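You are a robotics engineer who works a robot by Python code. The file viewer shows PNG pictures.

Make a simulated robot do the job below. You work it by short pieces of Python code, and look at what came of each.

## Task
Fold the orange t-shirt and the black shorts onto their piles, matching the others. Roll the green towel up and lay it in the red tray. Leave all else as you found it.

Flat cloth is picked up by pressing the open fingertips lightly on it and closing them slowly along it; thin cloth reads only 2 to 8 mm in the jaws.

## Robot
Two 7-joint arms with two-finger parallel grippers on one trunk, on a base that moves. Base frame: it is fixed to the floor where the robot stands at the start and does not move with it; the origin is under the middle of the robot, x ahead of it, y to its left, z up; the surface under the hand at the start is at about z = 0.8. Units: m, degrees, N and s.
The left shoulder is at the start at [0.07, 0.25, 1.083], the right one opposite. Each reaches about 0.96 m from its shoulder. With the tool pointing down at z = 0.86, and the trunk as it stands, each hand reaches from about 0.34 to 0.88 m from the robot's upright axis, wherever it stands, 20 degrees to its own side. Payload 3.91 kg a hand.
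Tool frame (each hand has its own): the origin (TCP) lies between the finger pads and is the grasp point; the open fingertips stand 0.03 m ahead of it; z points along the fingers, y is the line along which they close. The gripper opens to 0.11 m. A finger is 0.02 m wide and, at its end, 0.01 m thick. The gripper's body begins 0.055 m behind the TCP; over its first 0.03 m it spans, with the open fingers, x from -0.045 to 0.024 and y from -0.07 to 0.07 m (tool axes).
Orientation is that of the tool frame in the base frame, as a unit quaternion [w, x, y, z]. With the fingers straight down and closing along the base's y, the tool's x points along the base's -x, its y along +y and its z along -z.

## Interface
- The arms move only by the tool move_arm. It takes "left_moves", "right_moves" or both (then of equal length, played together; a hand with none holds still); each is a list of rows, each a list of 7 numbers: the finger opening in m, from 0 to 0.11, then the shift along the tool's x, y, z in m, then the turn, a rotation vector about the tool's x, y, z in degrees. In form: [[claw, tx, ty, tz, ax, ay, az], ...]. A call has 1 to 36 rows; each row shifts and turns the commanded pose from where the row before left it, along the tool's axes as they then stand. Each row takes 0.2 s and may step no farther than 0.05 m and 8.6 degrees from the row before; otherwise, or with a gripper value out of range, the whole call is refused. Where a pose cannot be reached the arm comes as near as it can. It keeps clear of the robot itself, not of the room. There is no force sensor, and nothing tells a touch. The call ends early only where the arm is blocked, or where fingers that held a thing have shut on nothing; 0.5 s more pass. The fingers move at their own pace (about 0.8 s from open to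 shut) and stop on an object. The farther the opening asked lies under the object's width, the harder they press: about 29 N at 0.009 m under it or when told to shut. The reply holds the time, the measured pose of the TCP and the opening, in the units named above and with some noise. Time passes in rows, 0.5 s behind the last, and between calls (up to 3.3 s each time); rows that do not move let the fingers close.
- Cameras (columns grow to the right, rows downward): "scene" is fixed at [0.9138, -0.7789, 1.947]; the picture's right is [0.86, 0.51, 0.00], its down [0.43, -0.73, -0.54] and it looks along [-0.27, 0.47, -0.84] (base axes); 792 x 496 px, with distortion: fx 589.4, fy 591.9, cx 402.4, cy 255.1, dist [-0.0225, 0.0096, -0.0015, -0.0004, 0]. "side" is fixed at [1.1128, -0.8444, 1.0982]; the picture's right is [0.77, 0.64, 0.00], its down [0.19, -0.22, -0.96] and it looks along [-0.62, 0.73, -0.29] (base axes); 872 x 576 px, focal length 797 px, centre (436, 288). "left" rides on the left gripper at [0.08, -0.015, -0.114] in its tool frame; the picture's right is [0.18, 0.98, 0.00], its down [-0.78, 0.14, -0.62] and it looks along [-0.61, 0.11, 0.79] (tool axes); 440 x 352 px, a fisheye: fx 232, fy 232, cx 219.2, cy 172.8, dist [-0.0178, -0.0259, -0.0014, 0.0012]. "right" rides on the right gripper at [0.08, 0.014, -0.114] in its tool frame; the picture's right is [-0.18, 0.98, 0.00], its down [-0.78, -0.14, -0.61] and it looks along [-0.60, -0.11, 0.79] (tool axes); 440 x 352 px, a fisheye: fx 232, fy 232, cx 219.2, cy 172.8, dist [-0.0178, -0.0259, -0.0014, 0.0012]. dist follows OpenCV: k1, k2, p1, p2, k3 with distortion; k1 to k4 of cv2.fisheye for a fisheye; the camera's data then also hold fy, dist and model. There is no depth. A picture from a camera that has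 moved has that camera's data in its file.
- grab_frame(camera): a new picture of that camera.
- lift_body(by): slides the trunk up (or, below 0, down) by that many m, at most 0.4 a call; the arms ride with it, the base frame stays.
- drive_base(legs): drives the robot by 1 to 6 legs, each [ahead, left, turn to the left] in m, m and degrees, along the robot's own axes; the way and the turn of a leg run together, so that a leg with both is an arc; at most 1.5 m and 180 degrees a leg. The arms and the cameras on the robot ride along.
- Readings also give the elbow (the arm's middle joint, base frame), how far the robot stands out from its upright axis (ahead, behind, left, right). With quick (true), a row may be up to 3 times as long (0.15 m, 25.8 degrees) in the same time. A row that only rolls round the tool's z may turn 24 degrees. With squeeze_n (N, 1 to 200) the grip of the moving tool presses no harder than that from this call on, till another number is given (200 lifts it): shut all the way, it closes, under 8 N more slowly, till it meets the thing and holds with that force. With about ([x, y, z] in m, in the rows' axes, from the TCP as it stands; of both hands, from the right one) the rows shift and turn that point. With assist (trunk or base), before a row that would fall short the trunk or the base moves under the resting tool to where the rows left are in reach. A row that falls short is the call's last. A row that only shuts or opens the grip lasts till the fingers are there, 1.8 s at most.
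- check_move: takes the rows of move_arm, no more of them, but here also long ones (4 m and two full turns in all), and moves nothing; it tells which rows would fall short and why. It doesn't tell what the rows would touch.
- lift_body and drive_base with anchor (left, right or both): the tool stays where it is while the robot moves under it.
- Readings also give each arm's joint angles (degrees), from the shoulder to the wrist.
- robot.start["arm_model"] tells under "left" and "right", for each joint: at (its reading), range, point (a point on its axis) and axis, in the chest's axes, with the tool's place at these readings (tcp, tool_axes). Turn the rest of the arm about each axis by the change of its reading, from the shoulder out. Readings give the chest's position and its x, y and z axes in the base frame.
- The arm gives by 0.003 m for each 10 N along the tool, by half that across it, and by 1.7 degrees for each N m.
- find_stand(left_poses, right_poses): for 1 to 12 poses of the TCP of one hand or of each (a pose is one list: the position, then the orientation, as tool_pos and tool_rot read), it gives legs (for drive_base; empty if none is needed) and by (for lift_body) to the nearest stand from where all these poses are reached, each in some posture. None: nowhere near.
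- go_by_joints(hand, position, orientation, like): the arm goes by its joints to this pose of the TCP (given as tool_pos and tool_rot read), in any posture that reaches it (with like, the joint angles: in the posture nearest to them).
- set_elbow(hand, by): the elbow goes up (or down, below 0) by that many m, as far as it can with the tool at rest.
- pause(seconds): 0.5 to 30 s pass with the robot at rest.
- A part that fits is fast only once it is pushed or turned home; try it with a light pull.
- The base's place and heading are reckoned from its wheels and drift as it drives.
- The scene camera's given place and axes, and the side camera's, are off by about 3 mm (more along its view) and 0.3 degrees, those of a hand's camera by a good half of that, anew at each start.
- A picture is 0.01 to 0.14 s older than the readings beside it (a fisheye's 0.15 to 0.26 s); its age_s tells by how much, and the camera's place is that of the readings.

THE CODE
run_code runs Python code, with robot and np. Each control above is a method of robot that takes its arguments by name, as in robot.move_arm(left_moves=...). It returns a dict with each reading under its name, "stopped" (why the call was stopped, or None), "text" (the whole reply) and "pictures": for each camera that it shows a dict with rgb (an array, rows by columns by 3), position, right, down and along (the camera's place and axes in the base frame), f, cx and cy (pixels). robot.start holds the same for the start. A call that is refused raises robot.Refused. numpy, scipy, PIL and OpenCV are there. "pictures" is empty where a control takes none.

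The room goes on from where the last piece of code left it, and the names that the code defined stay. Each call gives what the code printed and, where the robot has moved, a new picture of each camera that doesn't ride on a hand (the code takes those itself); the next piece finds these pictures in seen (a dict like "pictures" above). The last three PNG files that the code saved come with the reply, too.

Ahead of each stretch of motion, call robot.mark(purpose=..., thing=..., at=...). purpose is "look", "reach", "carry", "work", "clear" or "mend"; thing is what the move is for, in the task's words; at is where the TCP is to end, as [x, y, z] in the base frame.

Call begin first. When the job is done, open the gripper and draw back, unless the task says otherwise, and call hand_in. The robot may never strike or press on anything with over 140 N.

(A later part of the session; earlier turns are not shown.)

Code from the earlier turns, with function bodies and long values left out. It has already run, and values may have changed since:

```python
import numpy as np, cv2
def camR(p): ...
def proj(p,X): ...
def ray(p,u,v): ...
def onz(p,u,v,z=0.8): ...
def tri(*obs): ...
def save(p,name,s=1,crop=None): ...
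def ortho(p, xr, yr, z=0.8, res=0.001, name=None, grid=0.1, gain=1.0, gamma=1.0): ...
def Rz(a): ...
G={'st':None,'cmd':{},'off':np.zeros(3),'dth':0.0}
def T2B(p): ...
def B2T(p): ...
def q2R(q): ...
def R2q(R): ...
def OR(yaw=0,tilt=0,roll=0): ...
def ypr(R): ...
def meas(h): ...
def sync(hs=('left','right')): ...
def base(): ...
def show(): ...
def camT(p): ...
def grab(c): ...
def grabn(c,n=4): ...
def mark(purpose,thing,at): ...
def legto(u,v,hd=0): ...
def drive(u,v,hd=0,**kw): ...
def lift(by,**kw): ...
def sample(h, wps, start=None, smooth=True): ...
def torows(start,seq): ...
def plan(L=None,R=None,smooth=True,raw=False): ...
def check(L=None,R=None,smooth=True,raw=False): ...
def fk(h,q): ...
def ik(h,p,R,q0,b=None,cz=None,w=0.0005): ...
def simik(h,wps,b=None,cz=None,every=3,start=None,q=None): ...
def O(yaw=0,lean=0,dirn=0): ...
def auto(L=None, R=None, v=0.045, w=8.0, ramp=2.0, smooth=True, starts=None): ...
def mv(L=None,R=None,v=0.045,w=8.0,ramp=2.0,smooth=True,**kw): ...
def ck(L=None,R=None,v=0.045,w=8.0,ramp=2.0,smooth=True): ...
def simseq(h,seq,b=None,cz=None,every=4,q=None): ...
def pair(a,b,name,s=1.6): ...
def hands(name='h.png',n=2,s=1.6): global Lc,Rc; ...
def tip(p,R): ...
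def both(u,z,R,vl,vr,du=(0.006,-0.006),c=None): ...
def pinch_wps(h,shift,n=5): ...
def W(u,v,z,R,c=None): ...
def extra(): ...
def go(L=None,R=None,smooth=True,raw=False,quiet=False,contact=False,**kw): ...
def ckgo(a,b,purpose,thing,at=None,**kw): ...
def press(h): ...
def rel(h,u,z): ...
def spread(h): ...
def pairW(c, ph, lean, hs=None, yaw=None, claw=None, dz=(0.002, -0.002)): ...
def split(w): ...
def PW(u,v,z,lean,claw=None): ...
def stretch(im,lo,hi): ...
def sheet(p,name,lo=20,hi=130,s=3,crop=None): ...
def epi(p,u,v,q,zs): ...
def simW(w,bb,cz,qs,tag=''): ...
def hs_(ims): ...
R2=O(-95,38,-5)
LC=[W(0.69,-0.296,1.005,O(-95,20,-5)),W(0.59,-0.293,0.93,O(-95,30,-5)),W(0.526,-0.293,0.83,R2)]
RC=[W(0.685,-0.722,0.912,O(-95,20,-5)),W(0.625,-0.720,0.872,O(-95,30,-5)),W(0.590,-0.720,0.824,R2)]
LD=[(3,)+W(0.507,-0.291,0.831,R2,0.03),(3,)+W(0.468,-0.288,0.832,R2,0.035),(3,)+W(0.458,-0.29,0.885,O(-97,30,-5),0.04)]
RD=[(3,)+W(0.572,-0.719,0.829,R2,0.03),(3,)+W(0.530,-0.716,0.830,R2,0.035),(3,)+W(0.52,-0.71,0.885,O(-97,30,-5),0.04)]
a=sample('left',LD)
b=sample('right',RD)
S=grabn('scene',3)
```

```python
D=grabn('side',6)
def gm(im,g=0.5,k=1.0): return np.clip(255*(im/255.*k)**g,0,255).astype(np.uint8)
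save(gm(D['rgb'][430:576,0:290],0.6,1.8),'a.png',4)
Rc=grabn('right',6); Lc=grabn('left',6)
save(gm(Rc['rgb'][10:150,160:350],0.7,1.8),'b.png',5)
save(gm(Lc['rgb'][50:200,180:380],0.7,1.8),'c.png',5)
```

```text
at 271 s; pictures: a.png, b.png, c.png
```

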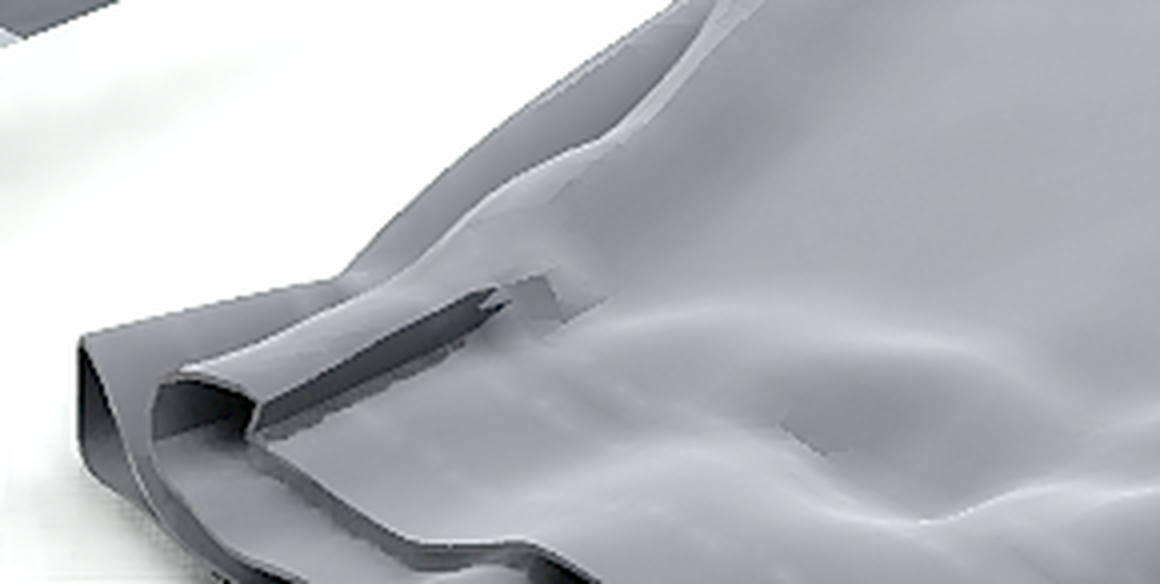

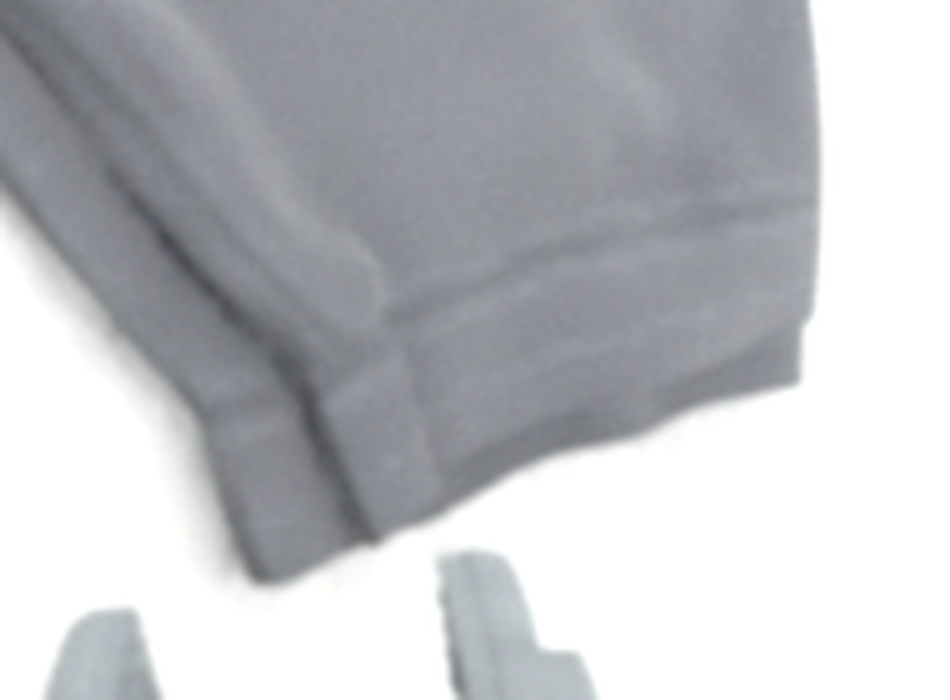

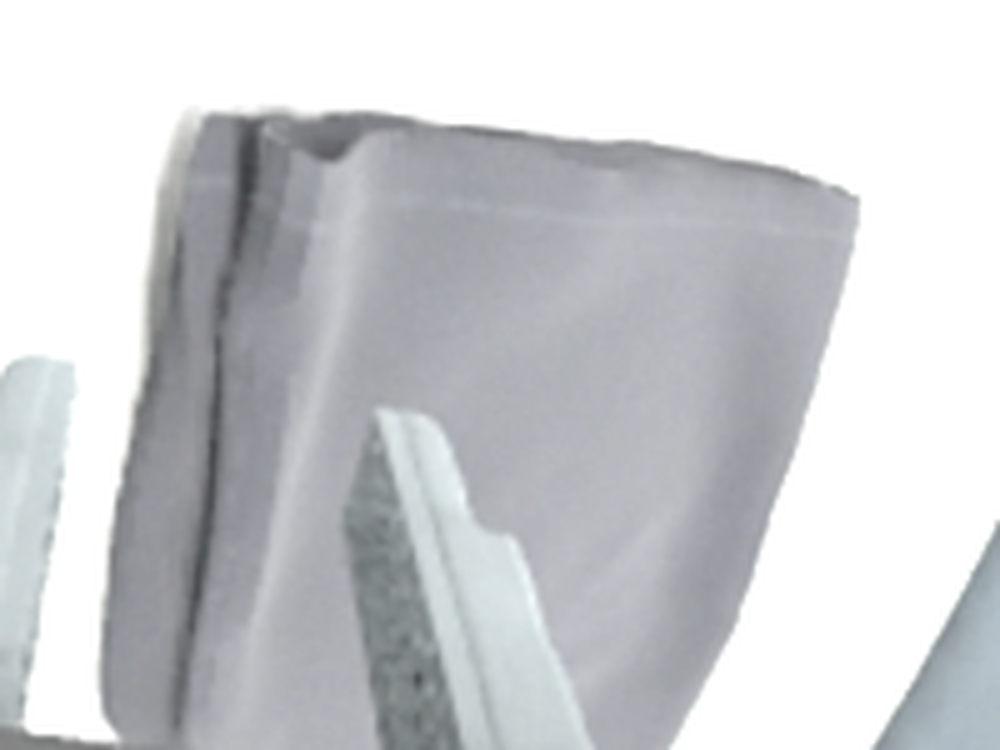

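```python
o1=ortho(Rc,(0.45,0.85),(-0.82,-0.22),z=0.808,res=0.001,gamma=0.6,grid=0.05)
o2=ortho(S,(0.45,0.85),(-0.82,-0.22),z=0.808,res=0.001,gamma=0.6,grid=0.05)
save(np.vstack([o1,o2]),'o.png',1.4)
```

```text
at 271 s; pictures: o.png
```

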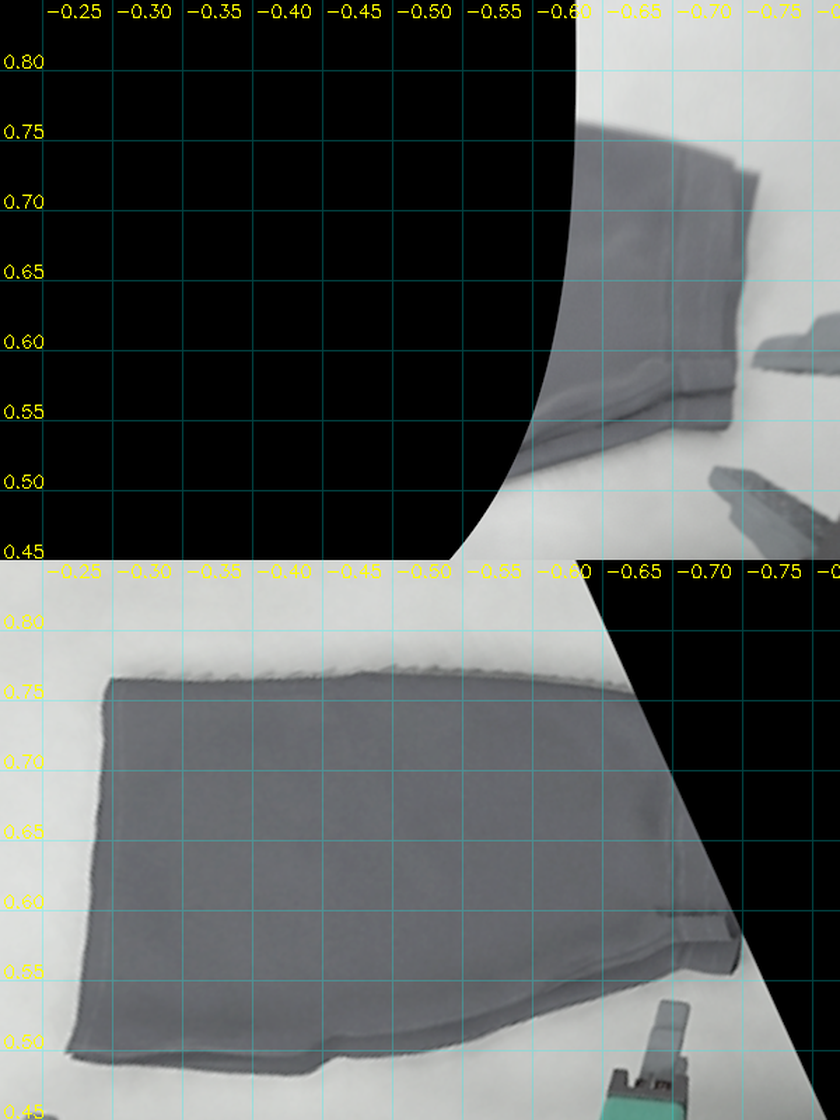

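```python
RP=O(-186)
PL=np.array([0.735,-0.490]); PR=np.array([0.535,-0.469])
LA=[W(0.56,-0.33,0.94,O(-125,15,-5),0.06),W(0.70,-0.44,0.92,O(-170,3,-5),0.07),W(*PL,0.86,RP,0.07),W(*PL,0.806,RP,0.07)]
RA=[W(0.53,-0.66,0.92,O(-125,15,-5),0.06),W(0.535,-0.53,0.91,O(-170,3,-5),0.07),W(*PR,0.86,RP,0.07),W(*PR,0.80,RP,0.07)]
a,b=auto(LA,RA)
check(a,b,raw=True)
ql=simseq('left',a,every=5); qr=simseq('right',b,every=5)
```

```text
left rows 15 max step 0.043 turn 7.8
right rows 15 max step 0.040 turn 7.8
every row is in reach
left 5 [ 0.56 -0.33  0.97] q [  91.   61. -105.  120.   71.  -70.  -63.] err 0.000 0.0 elb [ 0.31 -0.02  1.23]
left 10 [ 0.68 -0.42  0.95] q [  89.   36. -103.   89.   87.  -73. -110.] err 0.000 0.0 elb [ 0.43 -0.14  1.23]
left 15 [ 0.74 -0.49  0.84] q [  79.   19. -104.   63.   88.  -70. -140.] err 0.000 0.0 elb [ 0.48 -0.26  1.16]
right 5 [ 0.52 -0.66  0.95] q [  93.   23. -109.  116. -111.   75.   44.] err 0.000 0.0 elb [ 0.47 -1.    1.25]
right 10 [ 0.53 -0.55  0.94] q [  86.    9. -102.   98.  -99.   79.   75.] err 0.000 0.0 elb [ 0.49 -0.91  1.21]
right 15 [ 0.54 -0.47  0.83] q [  75.   -4. -105.   77. -102.   74.   91.] err 0.000 0.0 elb [ 0.48 -0.82  1.13]
at 271 s; pictures: scene, side
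```

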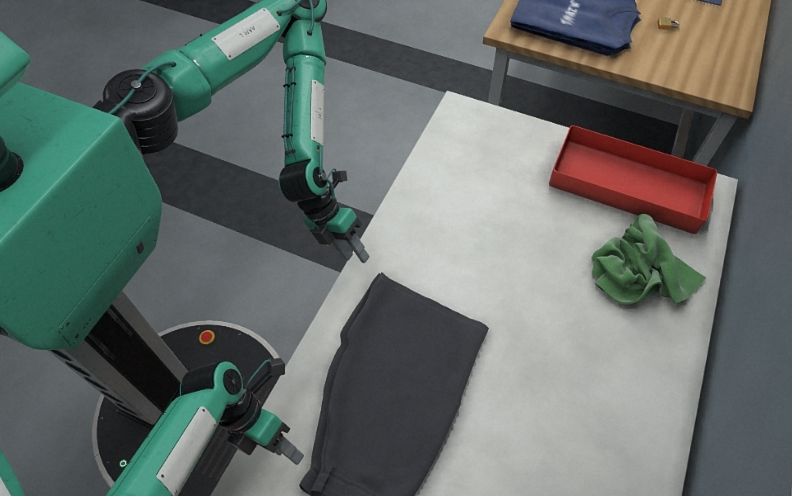

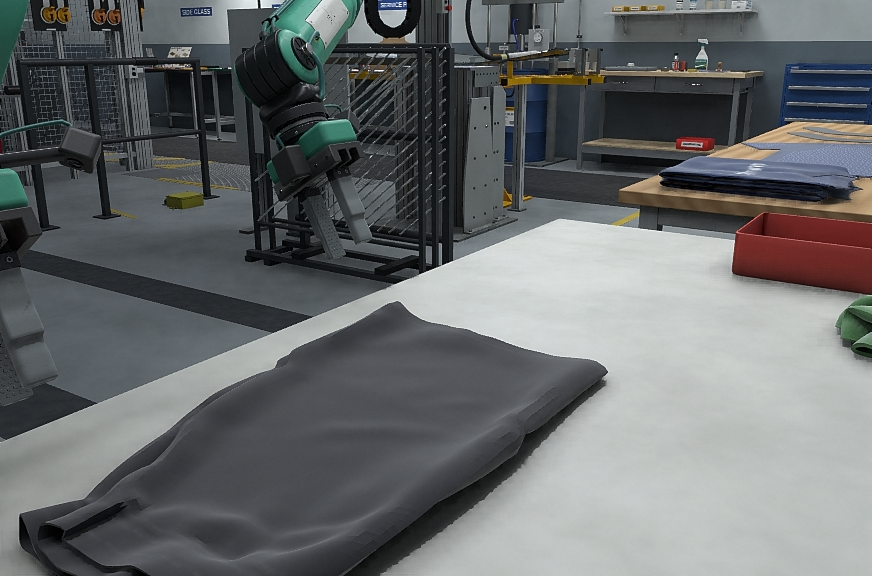

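```python
LA=[W(0.56,-0.33,0.93,O(-125,15,-5),0.06),W(0.70,-0.45,0.905,O(-170,3,-5),0.08),W(*PL,0.84,RP,0.08)]
RA=[W(0.53,-0.66,0.91,O(-125,15,-5),0.06),W(0.535,-0.52,0.895,O(-170,3,-5),0.08),W(*PR,0.835,RP,0.08)]
a,b=auto(LA,RA)
a+=sample('left',[(2,)+W(*PL,0.814,RP),(2,)+W(*PL,0.8045,RP)],start=a[-1])
b+=sample('right',[(2,)+W(*PR,0.809,RP),(2,)+W(*PR,0.799,RP)],start=b[-1])
ckgo(a,b,'reach','black shorts',contact=True)
print(press('left'),press('right'))
hands()
```

```text
left [ 0.7356 -0.491   0.8392] [ 1.743e+02 -2.000e-01  1.000e-01] open 0.0797 | d [ 0.6 -1.   4.7] | q [80.1, 18.4, -105.8, 63.2, 89.8, -68.6, -139.7] elb [ 0.48 -0.26  1.16]
right [ 0.5349 -0.4689  0.8338] [174.   -0.2  -0.2] open 0.0797 | d [-0.1  0.1  4.8] | q [74.9, -3.1, -103.8, 78.7, -103.1, 74.5, 91.4] elb [ 0.48 -0.82  1.13]
t 275.0 base [ 0.03  -0.615 -0.3  ] chest z 1.2355 stopped None
0.0046999999999999265 0.004799999999999804
at 275 s; pictures: scene, side, h.png
```

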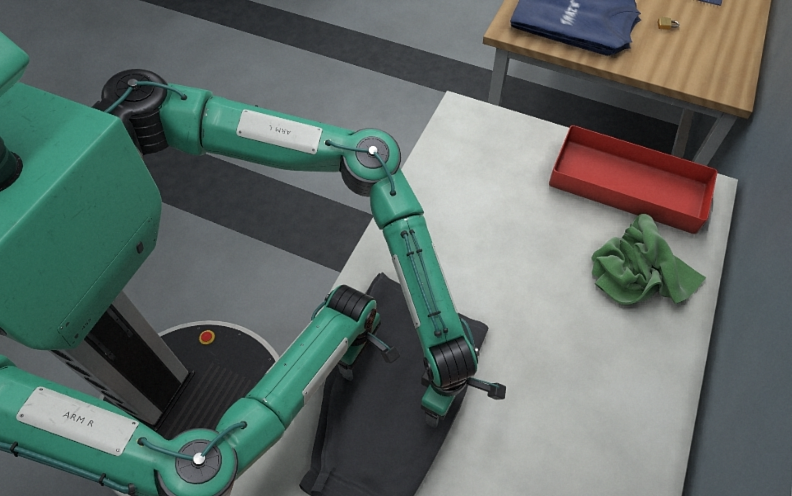

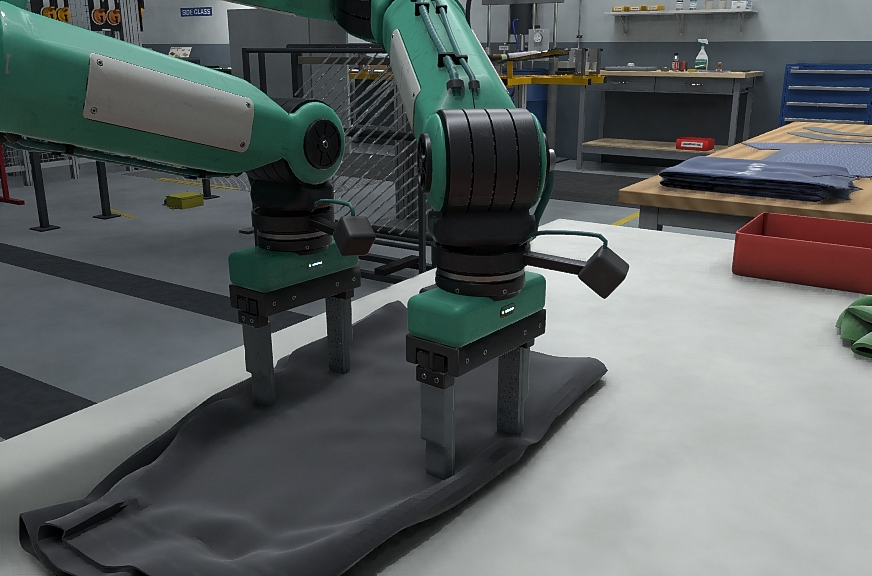

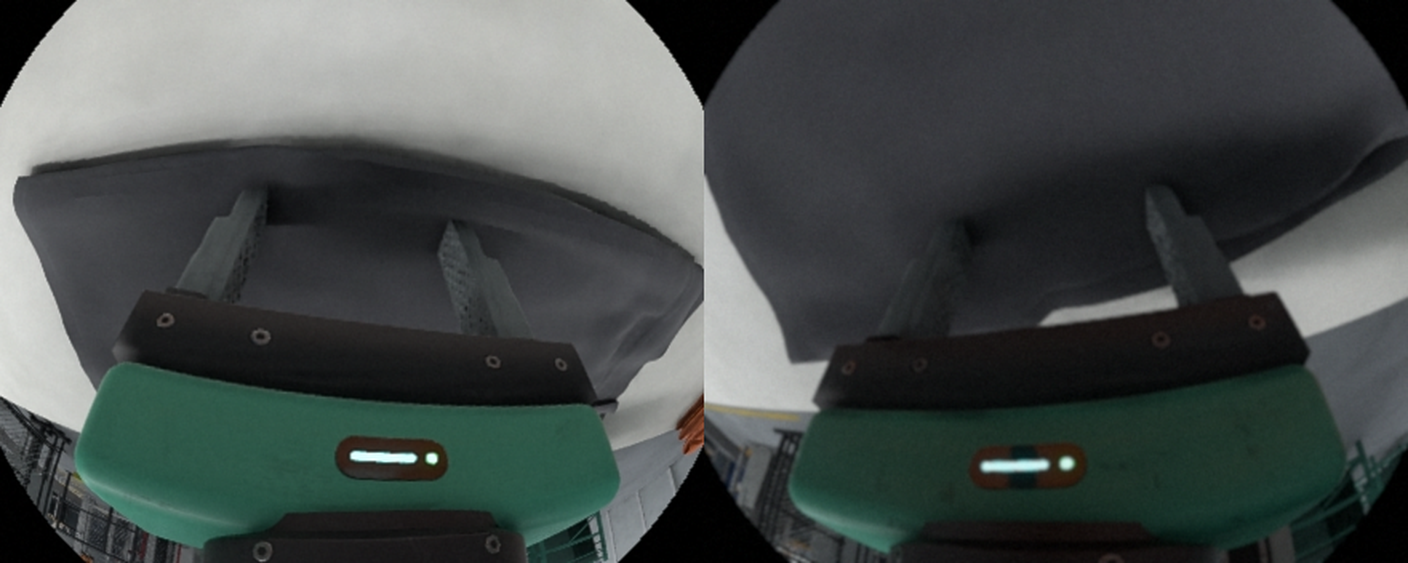

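```python
mark('reach','black shorts',G['cmd']['left'][0])
go(pinch_wps('left',[0,0,0.001],7),pinch_wps('right',[0,0,0.001],7),contact=True,smooth=False)
print(press('left'),press('right'))
hands()
```

```text
left [ 0.7351 -0.4918  0.8404] [174.2   0.    0.3] open 0.0116 | d [ 0.1 -1.8  4.9] | q [80.1, 18.4, -105.5, 63.2, 89.9, -68.9, -139.7] elb [ 0.48 -0.26  1.16]
right [ 0.5357 -0.4685  0.8348] [ 1.74e+02 -1.00e-01  0.00e+00] open 0.0109 | d [0.7 0.5 4.8] | q [75.0, -3.2, -103.7, 78.4, -102.8, 74.8, 91.2] elb [ 0.48 -0.82  1.13]
t 279.0 base [ 0.03  -0.615 -0.3  ] chest z 1.2351 stopped None
0.0049000000000000155 0.004799999999999804
at 279 s; pictures: scene, side, h.png
```

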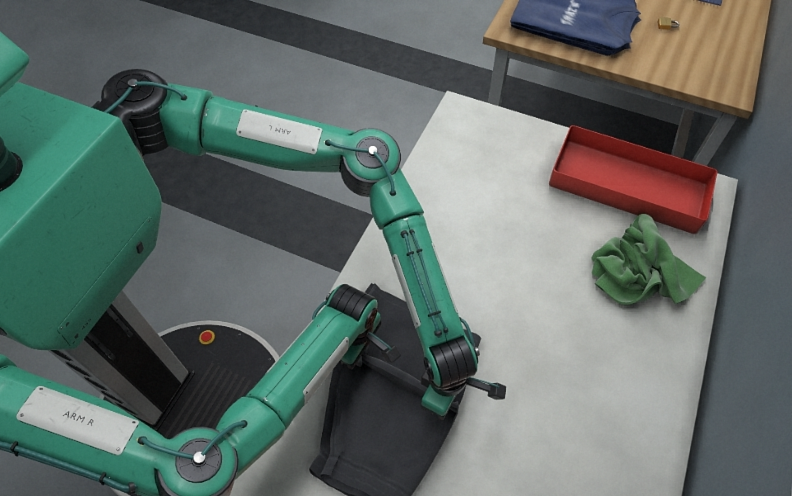

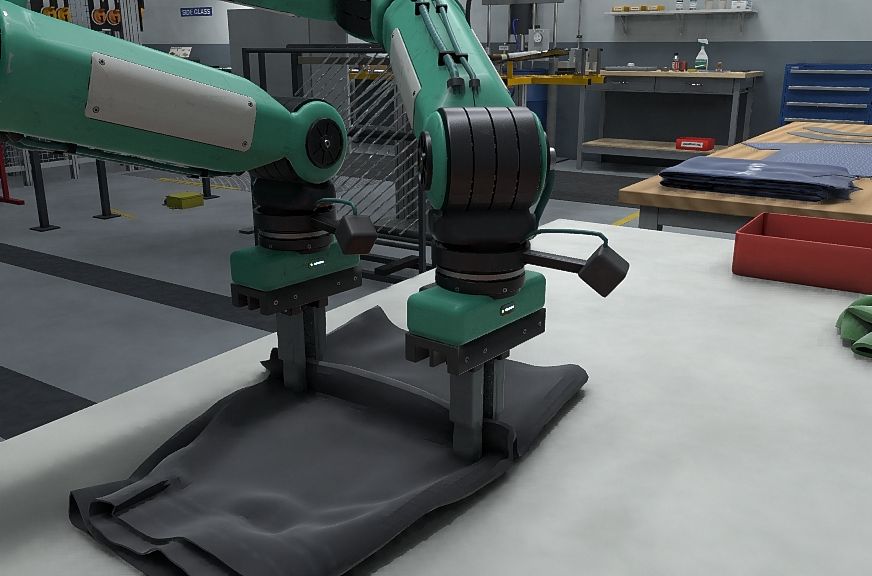

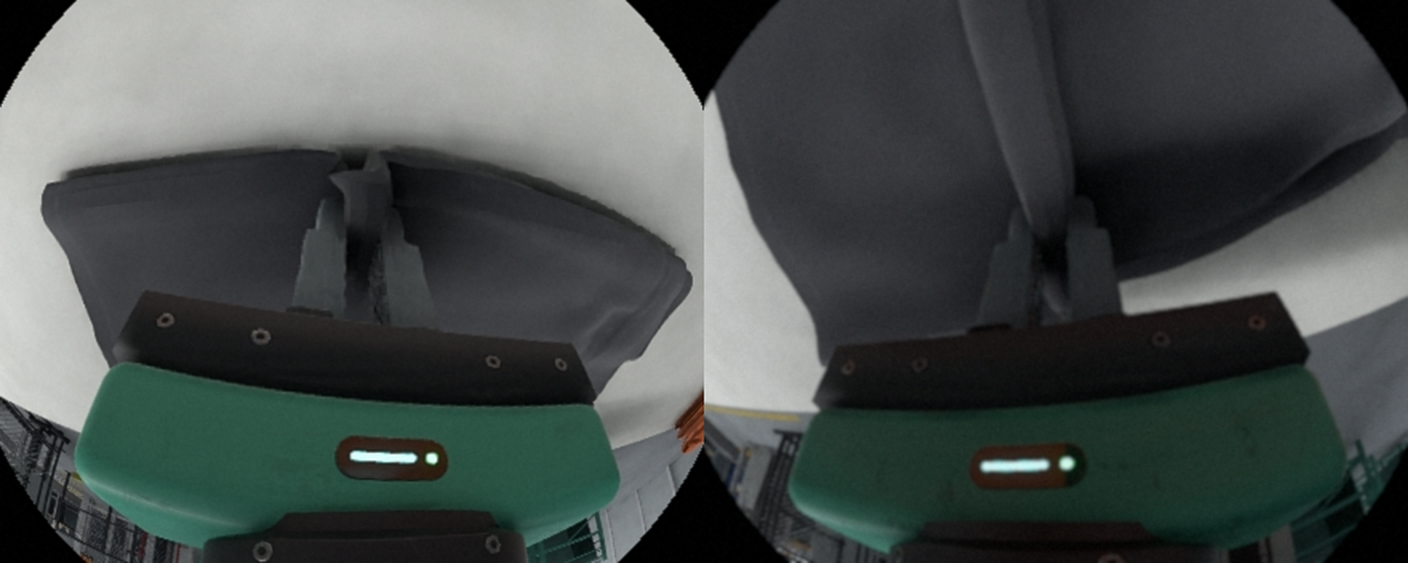

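```python
print({k:v for k,v in G['st'].items() if 'out' in k or 'stand' in k})
HS=np.linalg.norm(PL-PR)/2; c0=(PL+PR)/2; print(HS,c0)
dz=(0.0025,-0.0025)
w=[pairW([c0[0],c0[1],0.90],-186,0,dz=dz),pairW([c0[0]+0.005,c0[1]-0.01,1.02],-186,0,dz=dz),pairW([0.655,-0.52,1.095],-176,2,dz=dz),pairW([0.70,-0.60,1.115],-148,9,dz=dz),pairW([0.76,-0.68,1.12],-118,17,dz=dz),pairW([0.80,-0.727,1.12],-90,25,dz=dz)]
a,b=auto(*split(w),v=0.035,w=6.0,ramp=3)
check(a,b,raw=True)
ql=simseq('left',a,every=6); qr=simseq('right',b,every=6)
d=np.array([0.24,-0.435,0]); b2=base()+d
st={'left':[a[-1][0]+d,a[-1][1],0],'right':[b[-1][0]+d,b[-1][1],0]}
w2=[pairW([1.135,-1.162,1.085],-90,33,dz=dz),pairW([1.07,-1.162,1.0],-90,31,dz=dz),pairW([0.905,-1.162,0.845],-90,27,dz=dz)]
a2,b2s=auto(*split(w2),starts=st)
simseq('left',a2,b=b2,q=ql,every=2); simseq('right',b2s,b=b2,q=qr,every=2)
```

```text
{"left joints allow a turn about the tool's z of": [30.0, -310.0], "right joints allow a turn about the tool's z of": [80.0, -260.0], 'stands out': [0.81, 0.29, 0.44, 0.31]}
0.10054973893551387 [ 0.635  -0.4795]
left rows 26 max step 0.035 turn 6.0
right rows 26 max step 0.035 turn 6.0
every row is in reach
left 6 [ 0.74 -0.49  1.01] q [  93.   22. -101.   71.   96.  -81. -137.] err 0.000 0.0 elb [ 0.48 -0.23  1.25]
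left 12 [ 0.77 -0.52  1.14] q [ 101.   17.  -97.   62.  103.  -88. -120.] err 0.000 0.0 elb [ 0.48 -0.27  1.31]
left 18 [ 0.8  -0.57  1.15] q [102.  14. -97.  60. 101. -79. -84.] err 0.000 0.0 elb [ 0.48 -0.29  1.32]
left 24 [ 0.79 -0.62  1.15] q [ 105.    9. -103.   66.   90.  -72.  -38.] err 0.000 0.0 elb [ 0.48 -0.32  1.34]
left 26 [ 0.79 -0.63  1.15] q [ 106.    8. -104.   67.   88.  -72.  -30.] err 0.000 0.0 elb [ 0.48 -0.33  1.34]
right 6 [ 0.54 -0.47  1.  ] q [ 87.  -1. -94.  86. -92.  86.  93.] err 0.000 0.0 elb [ 0.49 -0.84  1.22]
right 12 [ 0.57 -0.57  1.13] q [ 98.  11. -87.  92. -85.  99.  65.] err 0.000 0.0 elb [ 0.49 -0.92  1.29]
right 18 [ 0.67 -0.72  1.15] q [100.  26. -90.  92. -94.  97.  14.] err 0.000 0.0 elb [ 0.46 -1.02  1.3 ]
right 24 [ 0.77 -0.82  1.15] q [  98.   34.  -91.   83. -102.   81.  -35.] err 0.000 0.0 elb [ 0.43 -1.07  1.29]
right 26 [ 0.79 -0.83  1.14] q [  98.   35.  -90.   80. -102.   78.  -43.] err 0.000 0.0 elb [ 0.43 -1.08  1.28]
left 2 [ 1.08 -1.06  1.14] q [ 103.    4. -105.   54.   87.  -69.  -36.] err 0.000 0.0 elb [ 0.73 -0.8   1.32]
left 4 [ 1.1  -1.06  1.08] q [  99.    2. -108.   52.   81.  -62.  -34.] err 0.000 0.0 elb [ 0.73 -0.81  1.29]
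left 6 [ 1.05 -1.06  1.02] q [  97.    7. -111.   66.   76.  -60.  -22.] err 0.000 0.0 elb [ 0.74 -0.77  1.28]
left 8 [ 0.99 -1.06  0.96] q [  95.    9. -115.   77.   69.  -59.  -10.] err 0.000 0.0 elb [ 0.74 -0.76  1.26]
left 10 [ 0.93 -1.06  0.91] q [  92.   10. -117.   87.   62.  -60.    0.] err 0.000 0.0 elb [ 0.74 -0.75  1.24]
left 12 [ 0.89 -1.06  0.87] q [  89.   11. -119.   92.   58.  -61.    7.] err 0.000 0.0 elb [ 0.73 -0.74  1.22]
right 2 [ 1.08 -1.26  1.14] q [  96.   30.  -91.   70. -104.   73.  -48.] err 0.000 0.0 elb [ 0.69 -1.48  1.27]
right 4 [ 1.1  -1.26  1.08] q [  91.   29.  -92.   67. -109.   64.  -47.] err 0.000 0.0 elb [ 0.7  -1.47  1.25]
right 6 [ 1.05 -1.26  1.02] q [  88.   34.  -95.   80. -115.   63.  -38.] err 0.000 0.0 elb [ 0.68 -1.51  1.22]
right 8 [ 0.99 -1.26  0.96] q [  84.   39.  -97.   90. -121.   62.  -29.] err 0.000 0.0 elb [ 0.66 -1.54  1.2 ]
right 10 [ 0.93 -1.26  0.9 ] q [  79.   42. -100.   99. -128.   62.  -21.] err 0.000 0.0 elb [ 0.64 -1.56  1.17]
right 12 [ 0.89 -1.26  0.87] q [  75.   44. -101.  104. -133.   62.  -16.] err 0.000 0.0 elb [ 0.62 -1.57  1.16]
at 279 s; pictures: scene, side
```

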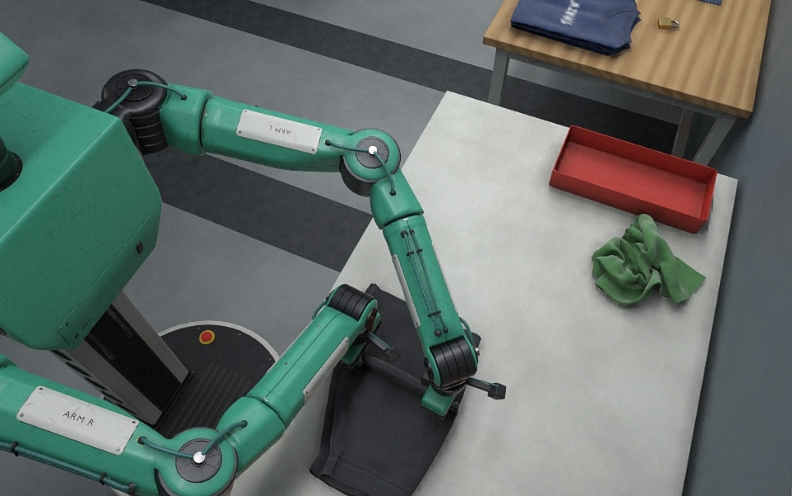

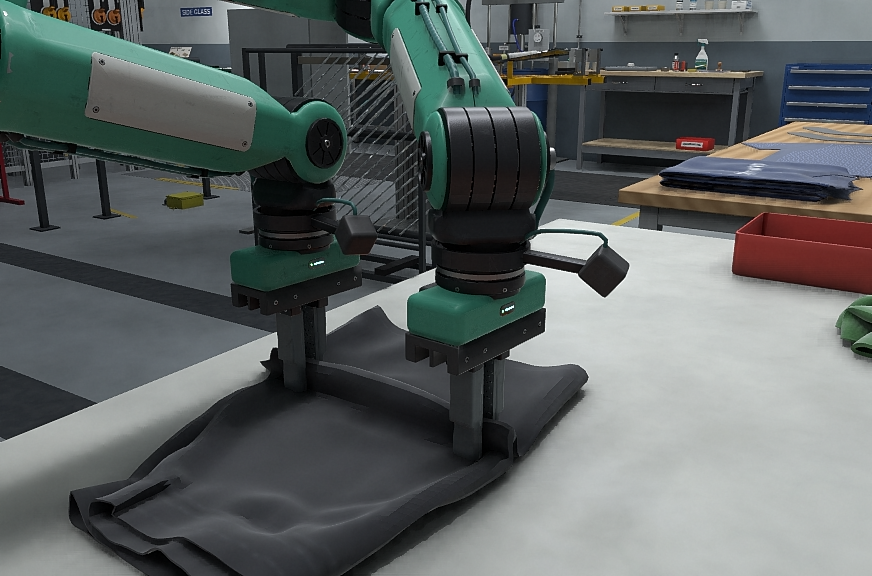

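```python
w=[pairW([c0[0],c0[1],0.90],-186,0,dz=dz),pairW([c0[0]+0.005,c0[1]-0.01,1.02],-186,0,dz=dz),pairW([0.655,-0.52,1.095],-176,2,dz=dz),pairW([0.70,-0.605,1.115],-148,9,dz=dz),pairW([0.76,-0.69,1.12],-118,17,dz=dz),pairW([0.80,-0.747,1.12],-90,25,dz=dz)]
a,b=auto(*split(w),v=0.033,w=5.5,ramp=3.5)
ckgo(a,b,'carry','black shorts')
hands()
sc=np.array(D['position']); print('side cam',sc,proj(Lc,sc),proj(Rc,sc))
```

```text
left [ 0.7876 -0.6505  1.15  ] [-90.2   0.4  25.1] open 0.0082 | d [ 0.3 -4.   0.3] | q [107.5, 4.9, -105.7, 65.1, 89.9, -71.3, -28.9] elb [ 0.48 -0.35  1.35]
right [ 0.7877 -0.8491  1.1448] [-89.7  -0.3  24.6] open 0.0092 | d [ 0.4 -1.5  0.1] | q [97.6, 37.6, -89.0, 81.9, -102.2, 78.4, -44.8] elb [ 0.43 -1.09  1.28]
t 285.4 base [ 0.03  -0.615 -0.3  ] chest z 1.2346 stopped None
side cam [ 1.0133207 -0.961402   1.0982   ] [277.92811446 252.99603433] [357.72523797 154.98368538]
at 286 s; pictures: scene, side, h.png
```

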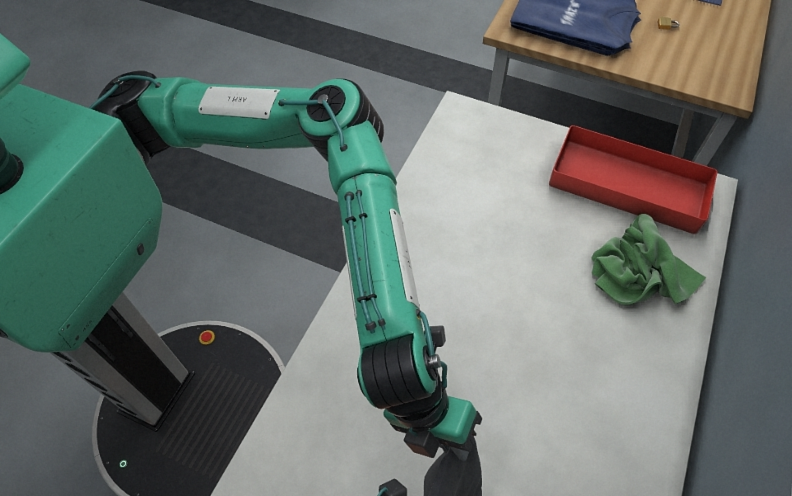

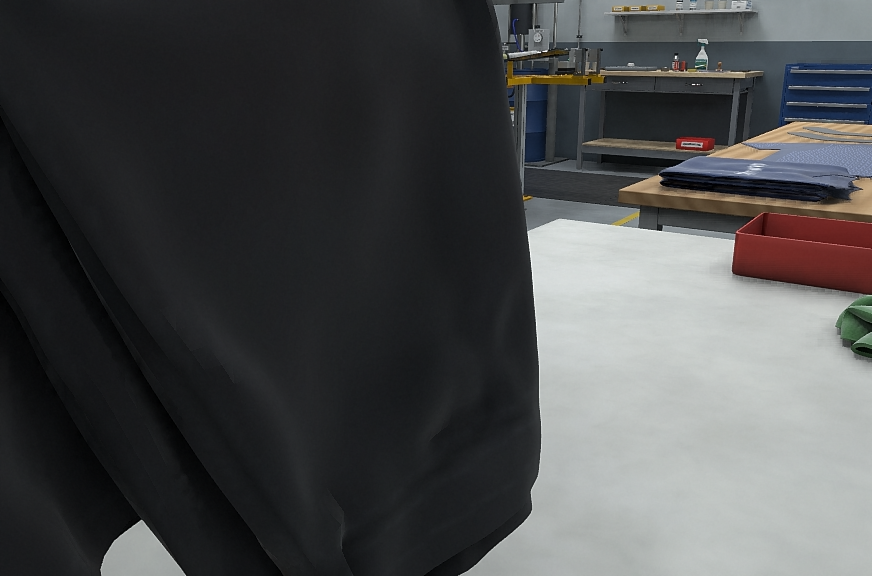

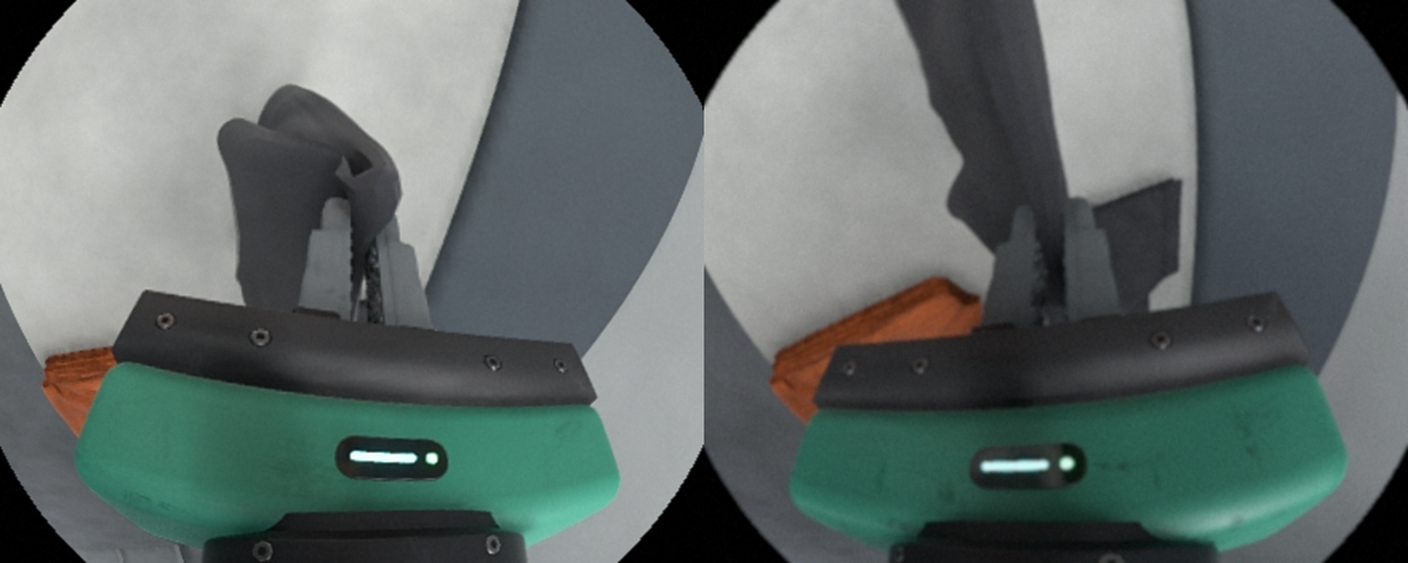

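```python
Rc=grabn('right',4); Lc=grabn('left',4)
print(onz(Rc,(1181-704)/1.6,180/1.6,0.823),onz(Rc,(1178-704)/1.6,270/1.6,0.823),onz(Rc,(1098-704)/1.6,206/1.6,0.815))
D=grabn('side',2)
save(hs_([gm(Lc['rgb'][30:210,110:290],0.7,1.6),gm(Rc['rgb'][0:180,110:290],0.7,1.6)]),'a.png',4)
save(gm(D['rgb'],0.5,2),'b.png')
print([meas(h)[2] for h in ('left','right')])
for q in [(541,480),(530,520),(440,575)]:
    r=ray(D,*q); o=np.array(D['position']); print(o+r*(0.80-o[0])/r[0])
```

```text
[ 1.13117147 -1.02398499  0.823     ] [ 1.1254616  -1.20875977  0.823     ] [ 0.97457938 -1.02283156  0.815     ]
[0.0082, 0.0092]
[ 0.8        -0.50955956  0.80883841]
[ 0.8        -0.52445527  0.78489593]
[ 0.8        -0.63759655  0.81017876]
at 288 s; pictures: a.png, b.png
```

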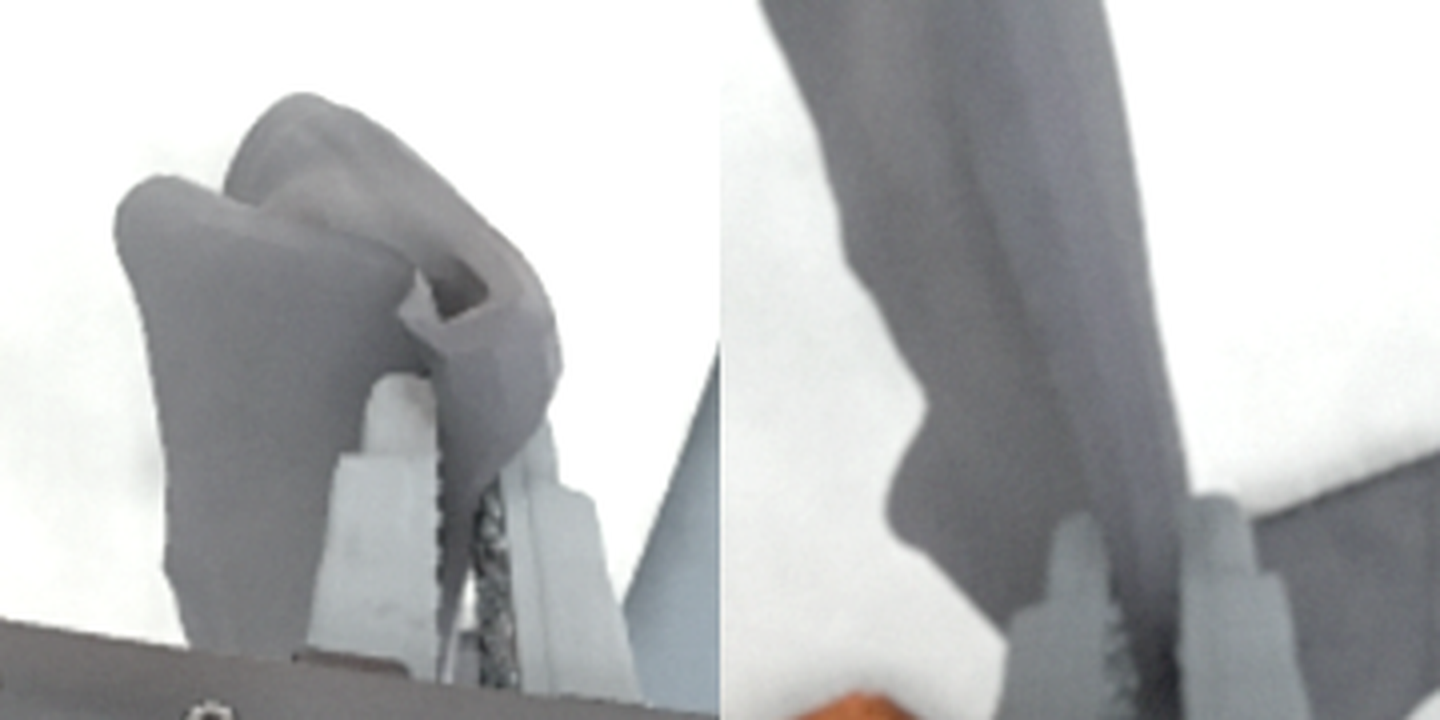

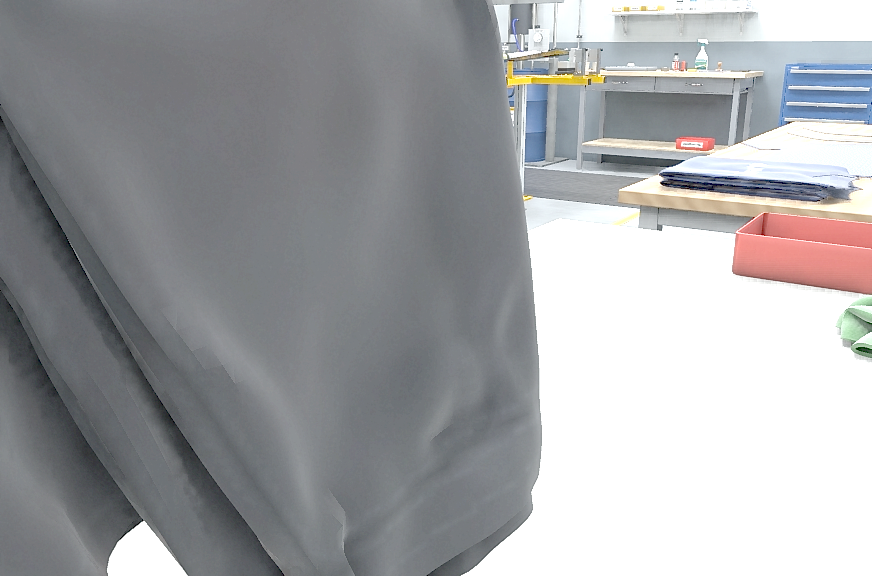

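```python
mark('carry','black shorts',G['cmd']['left'][0]+np.array([0.235,-0.415,0]))
drive(0.265,-1.03,0); print(extra())
hands(n=3)
o1=ortho(Lc,(0.75,1.25),(-1.42,-0.92),z=0.823,res=0.001,gamma=0.6,grid=0.05)
o2=ortho(Rc,(0.75,1.25),(-1.42,-0.92),z=0.823,res=0.001,gamma=0.6,grid=0.05)
save(np.hstack([o1,o2]),'o.png',1.5)
```

```text
left [ 1.0259 -1.0684  1.1503] [-90.2   0.4  25.1] open 0.0082 | d [0. 0. 0.] | q [107.5, 4.9, -105.7, 65.1, 89.9, -71.4, -28.9] elb [ 0.72 -0.77  1.35]
right [ 1.0258 -1.2667  1.1448] [-89.7  -0.3  24.6] open 0.0092 | d [0. 0. 0.] | q [97.6, 37.7, -89.0, 81.9, -102.2, 78.4, -44.8] elb [ 0.66 -1.51  1.28]
t 291.2 base [ 0.268 -1.034  0.2  ] chest z 1.2347 stopped None
[]
at 292 s; pictures: scene, side, h.png, o.png
```

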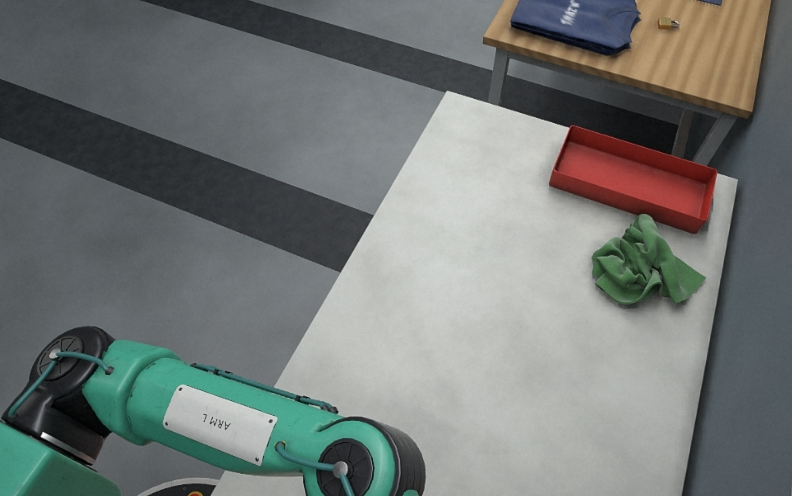

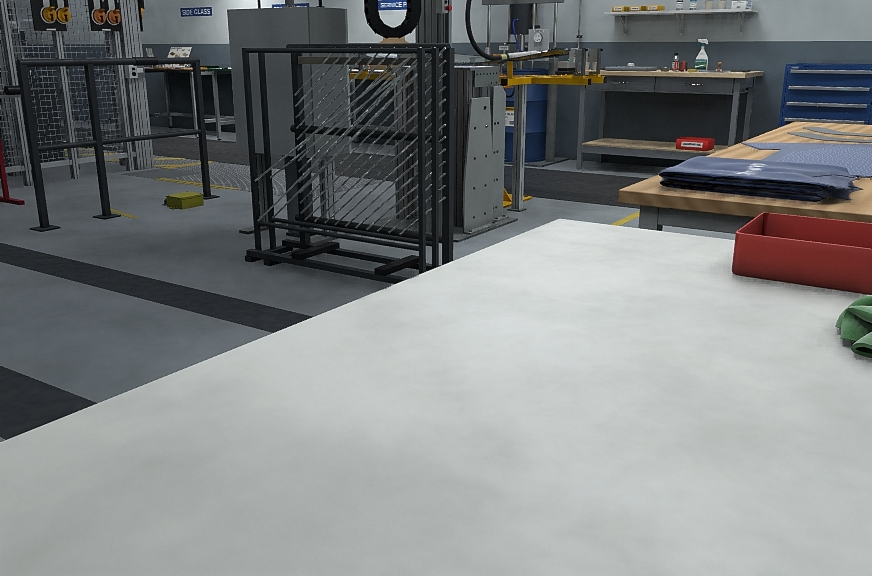

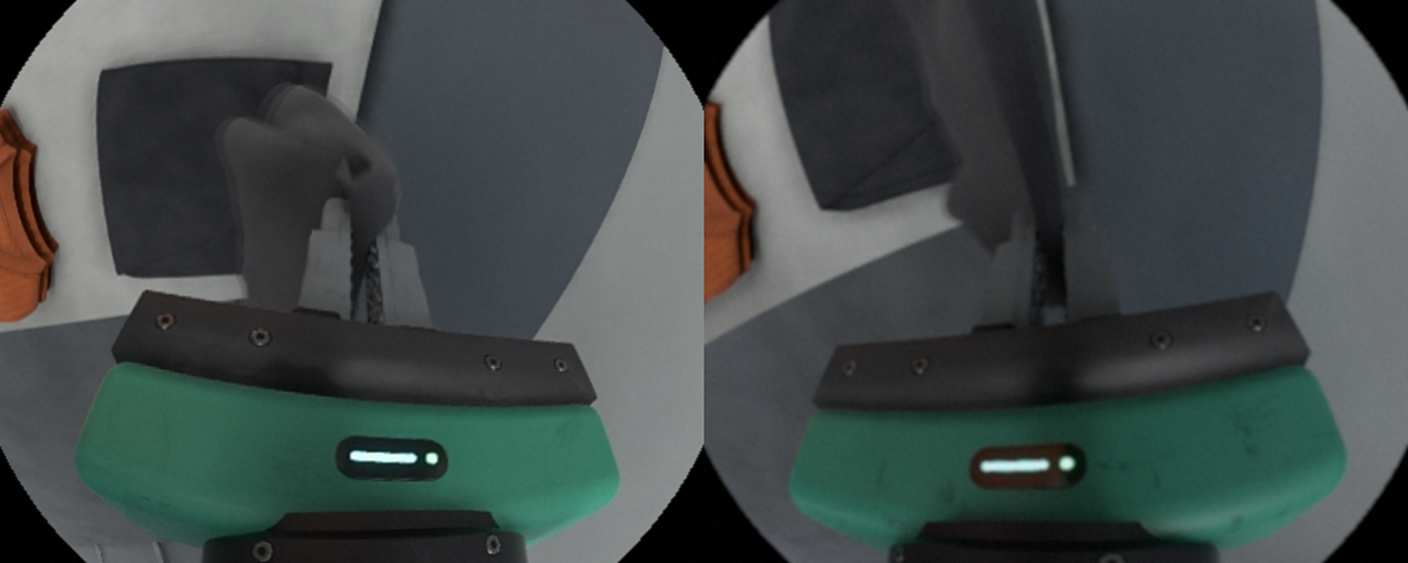

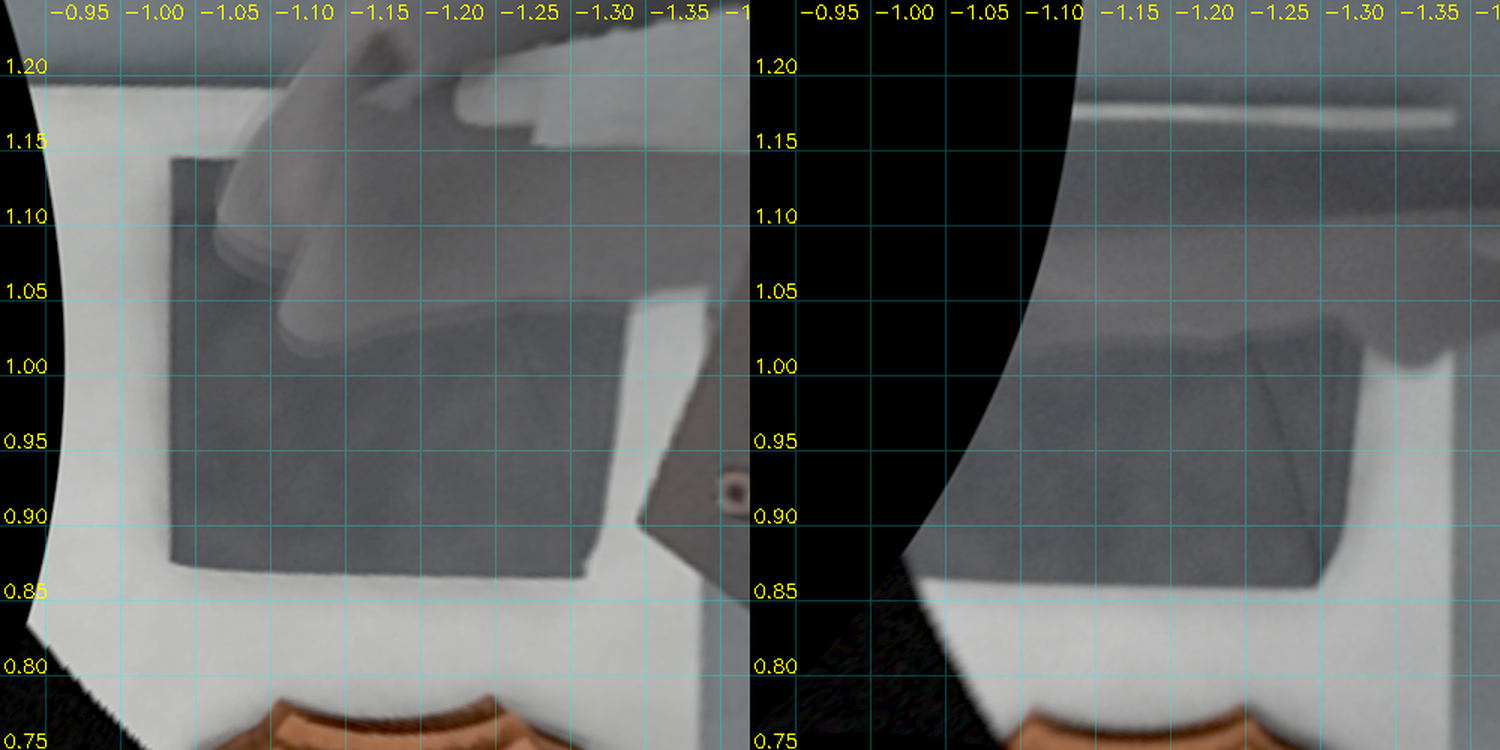

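```python
Lc=grabn('left',3)
save(gm(Lc['rgb'][20:200,110:290],0.7,1.6),'a.png',5)
tp=meas('left')[0]+0.03*meas('left')[1][:,2]; print('tip',tp,'cam',Lc['position'])
for nm,q,zs in (('waist',(290/1.6,88/1.6),(0.87,0.89,0.91)),('hem',(235/1.6,122/1.6),(0.95,0.97,0.99))):
    for z in zs: print(nm,onz(Lc,*q,z).round(3))
```

```text
tip [ 1.03857569 -1.06868422  1.1231329 ] cam [ 0.96491573 -0.98885611  1.246     ]
waist [ 1.084 -1.061  0.87 ]
waist [ 1.077 -1.057  0.89 ]
waist [ 1.071 -1.053  0.91 ]
hem [ 1.015 -1.075  0.95 ]
hem [ 1.011 -1.069  0.97 ]
hem [ 1.008 -1.064  0.99 ]
at 294 s; pictures: a.png
```

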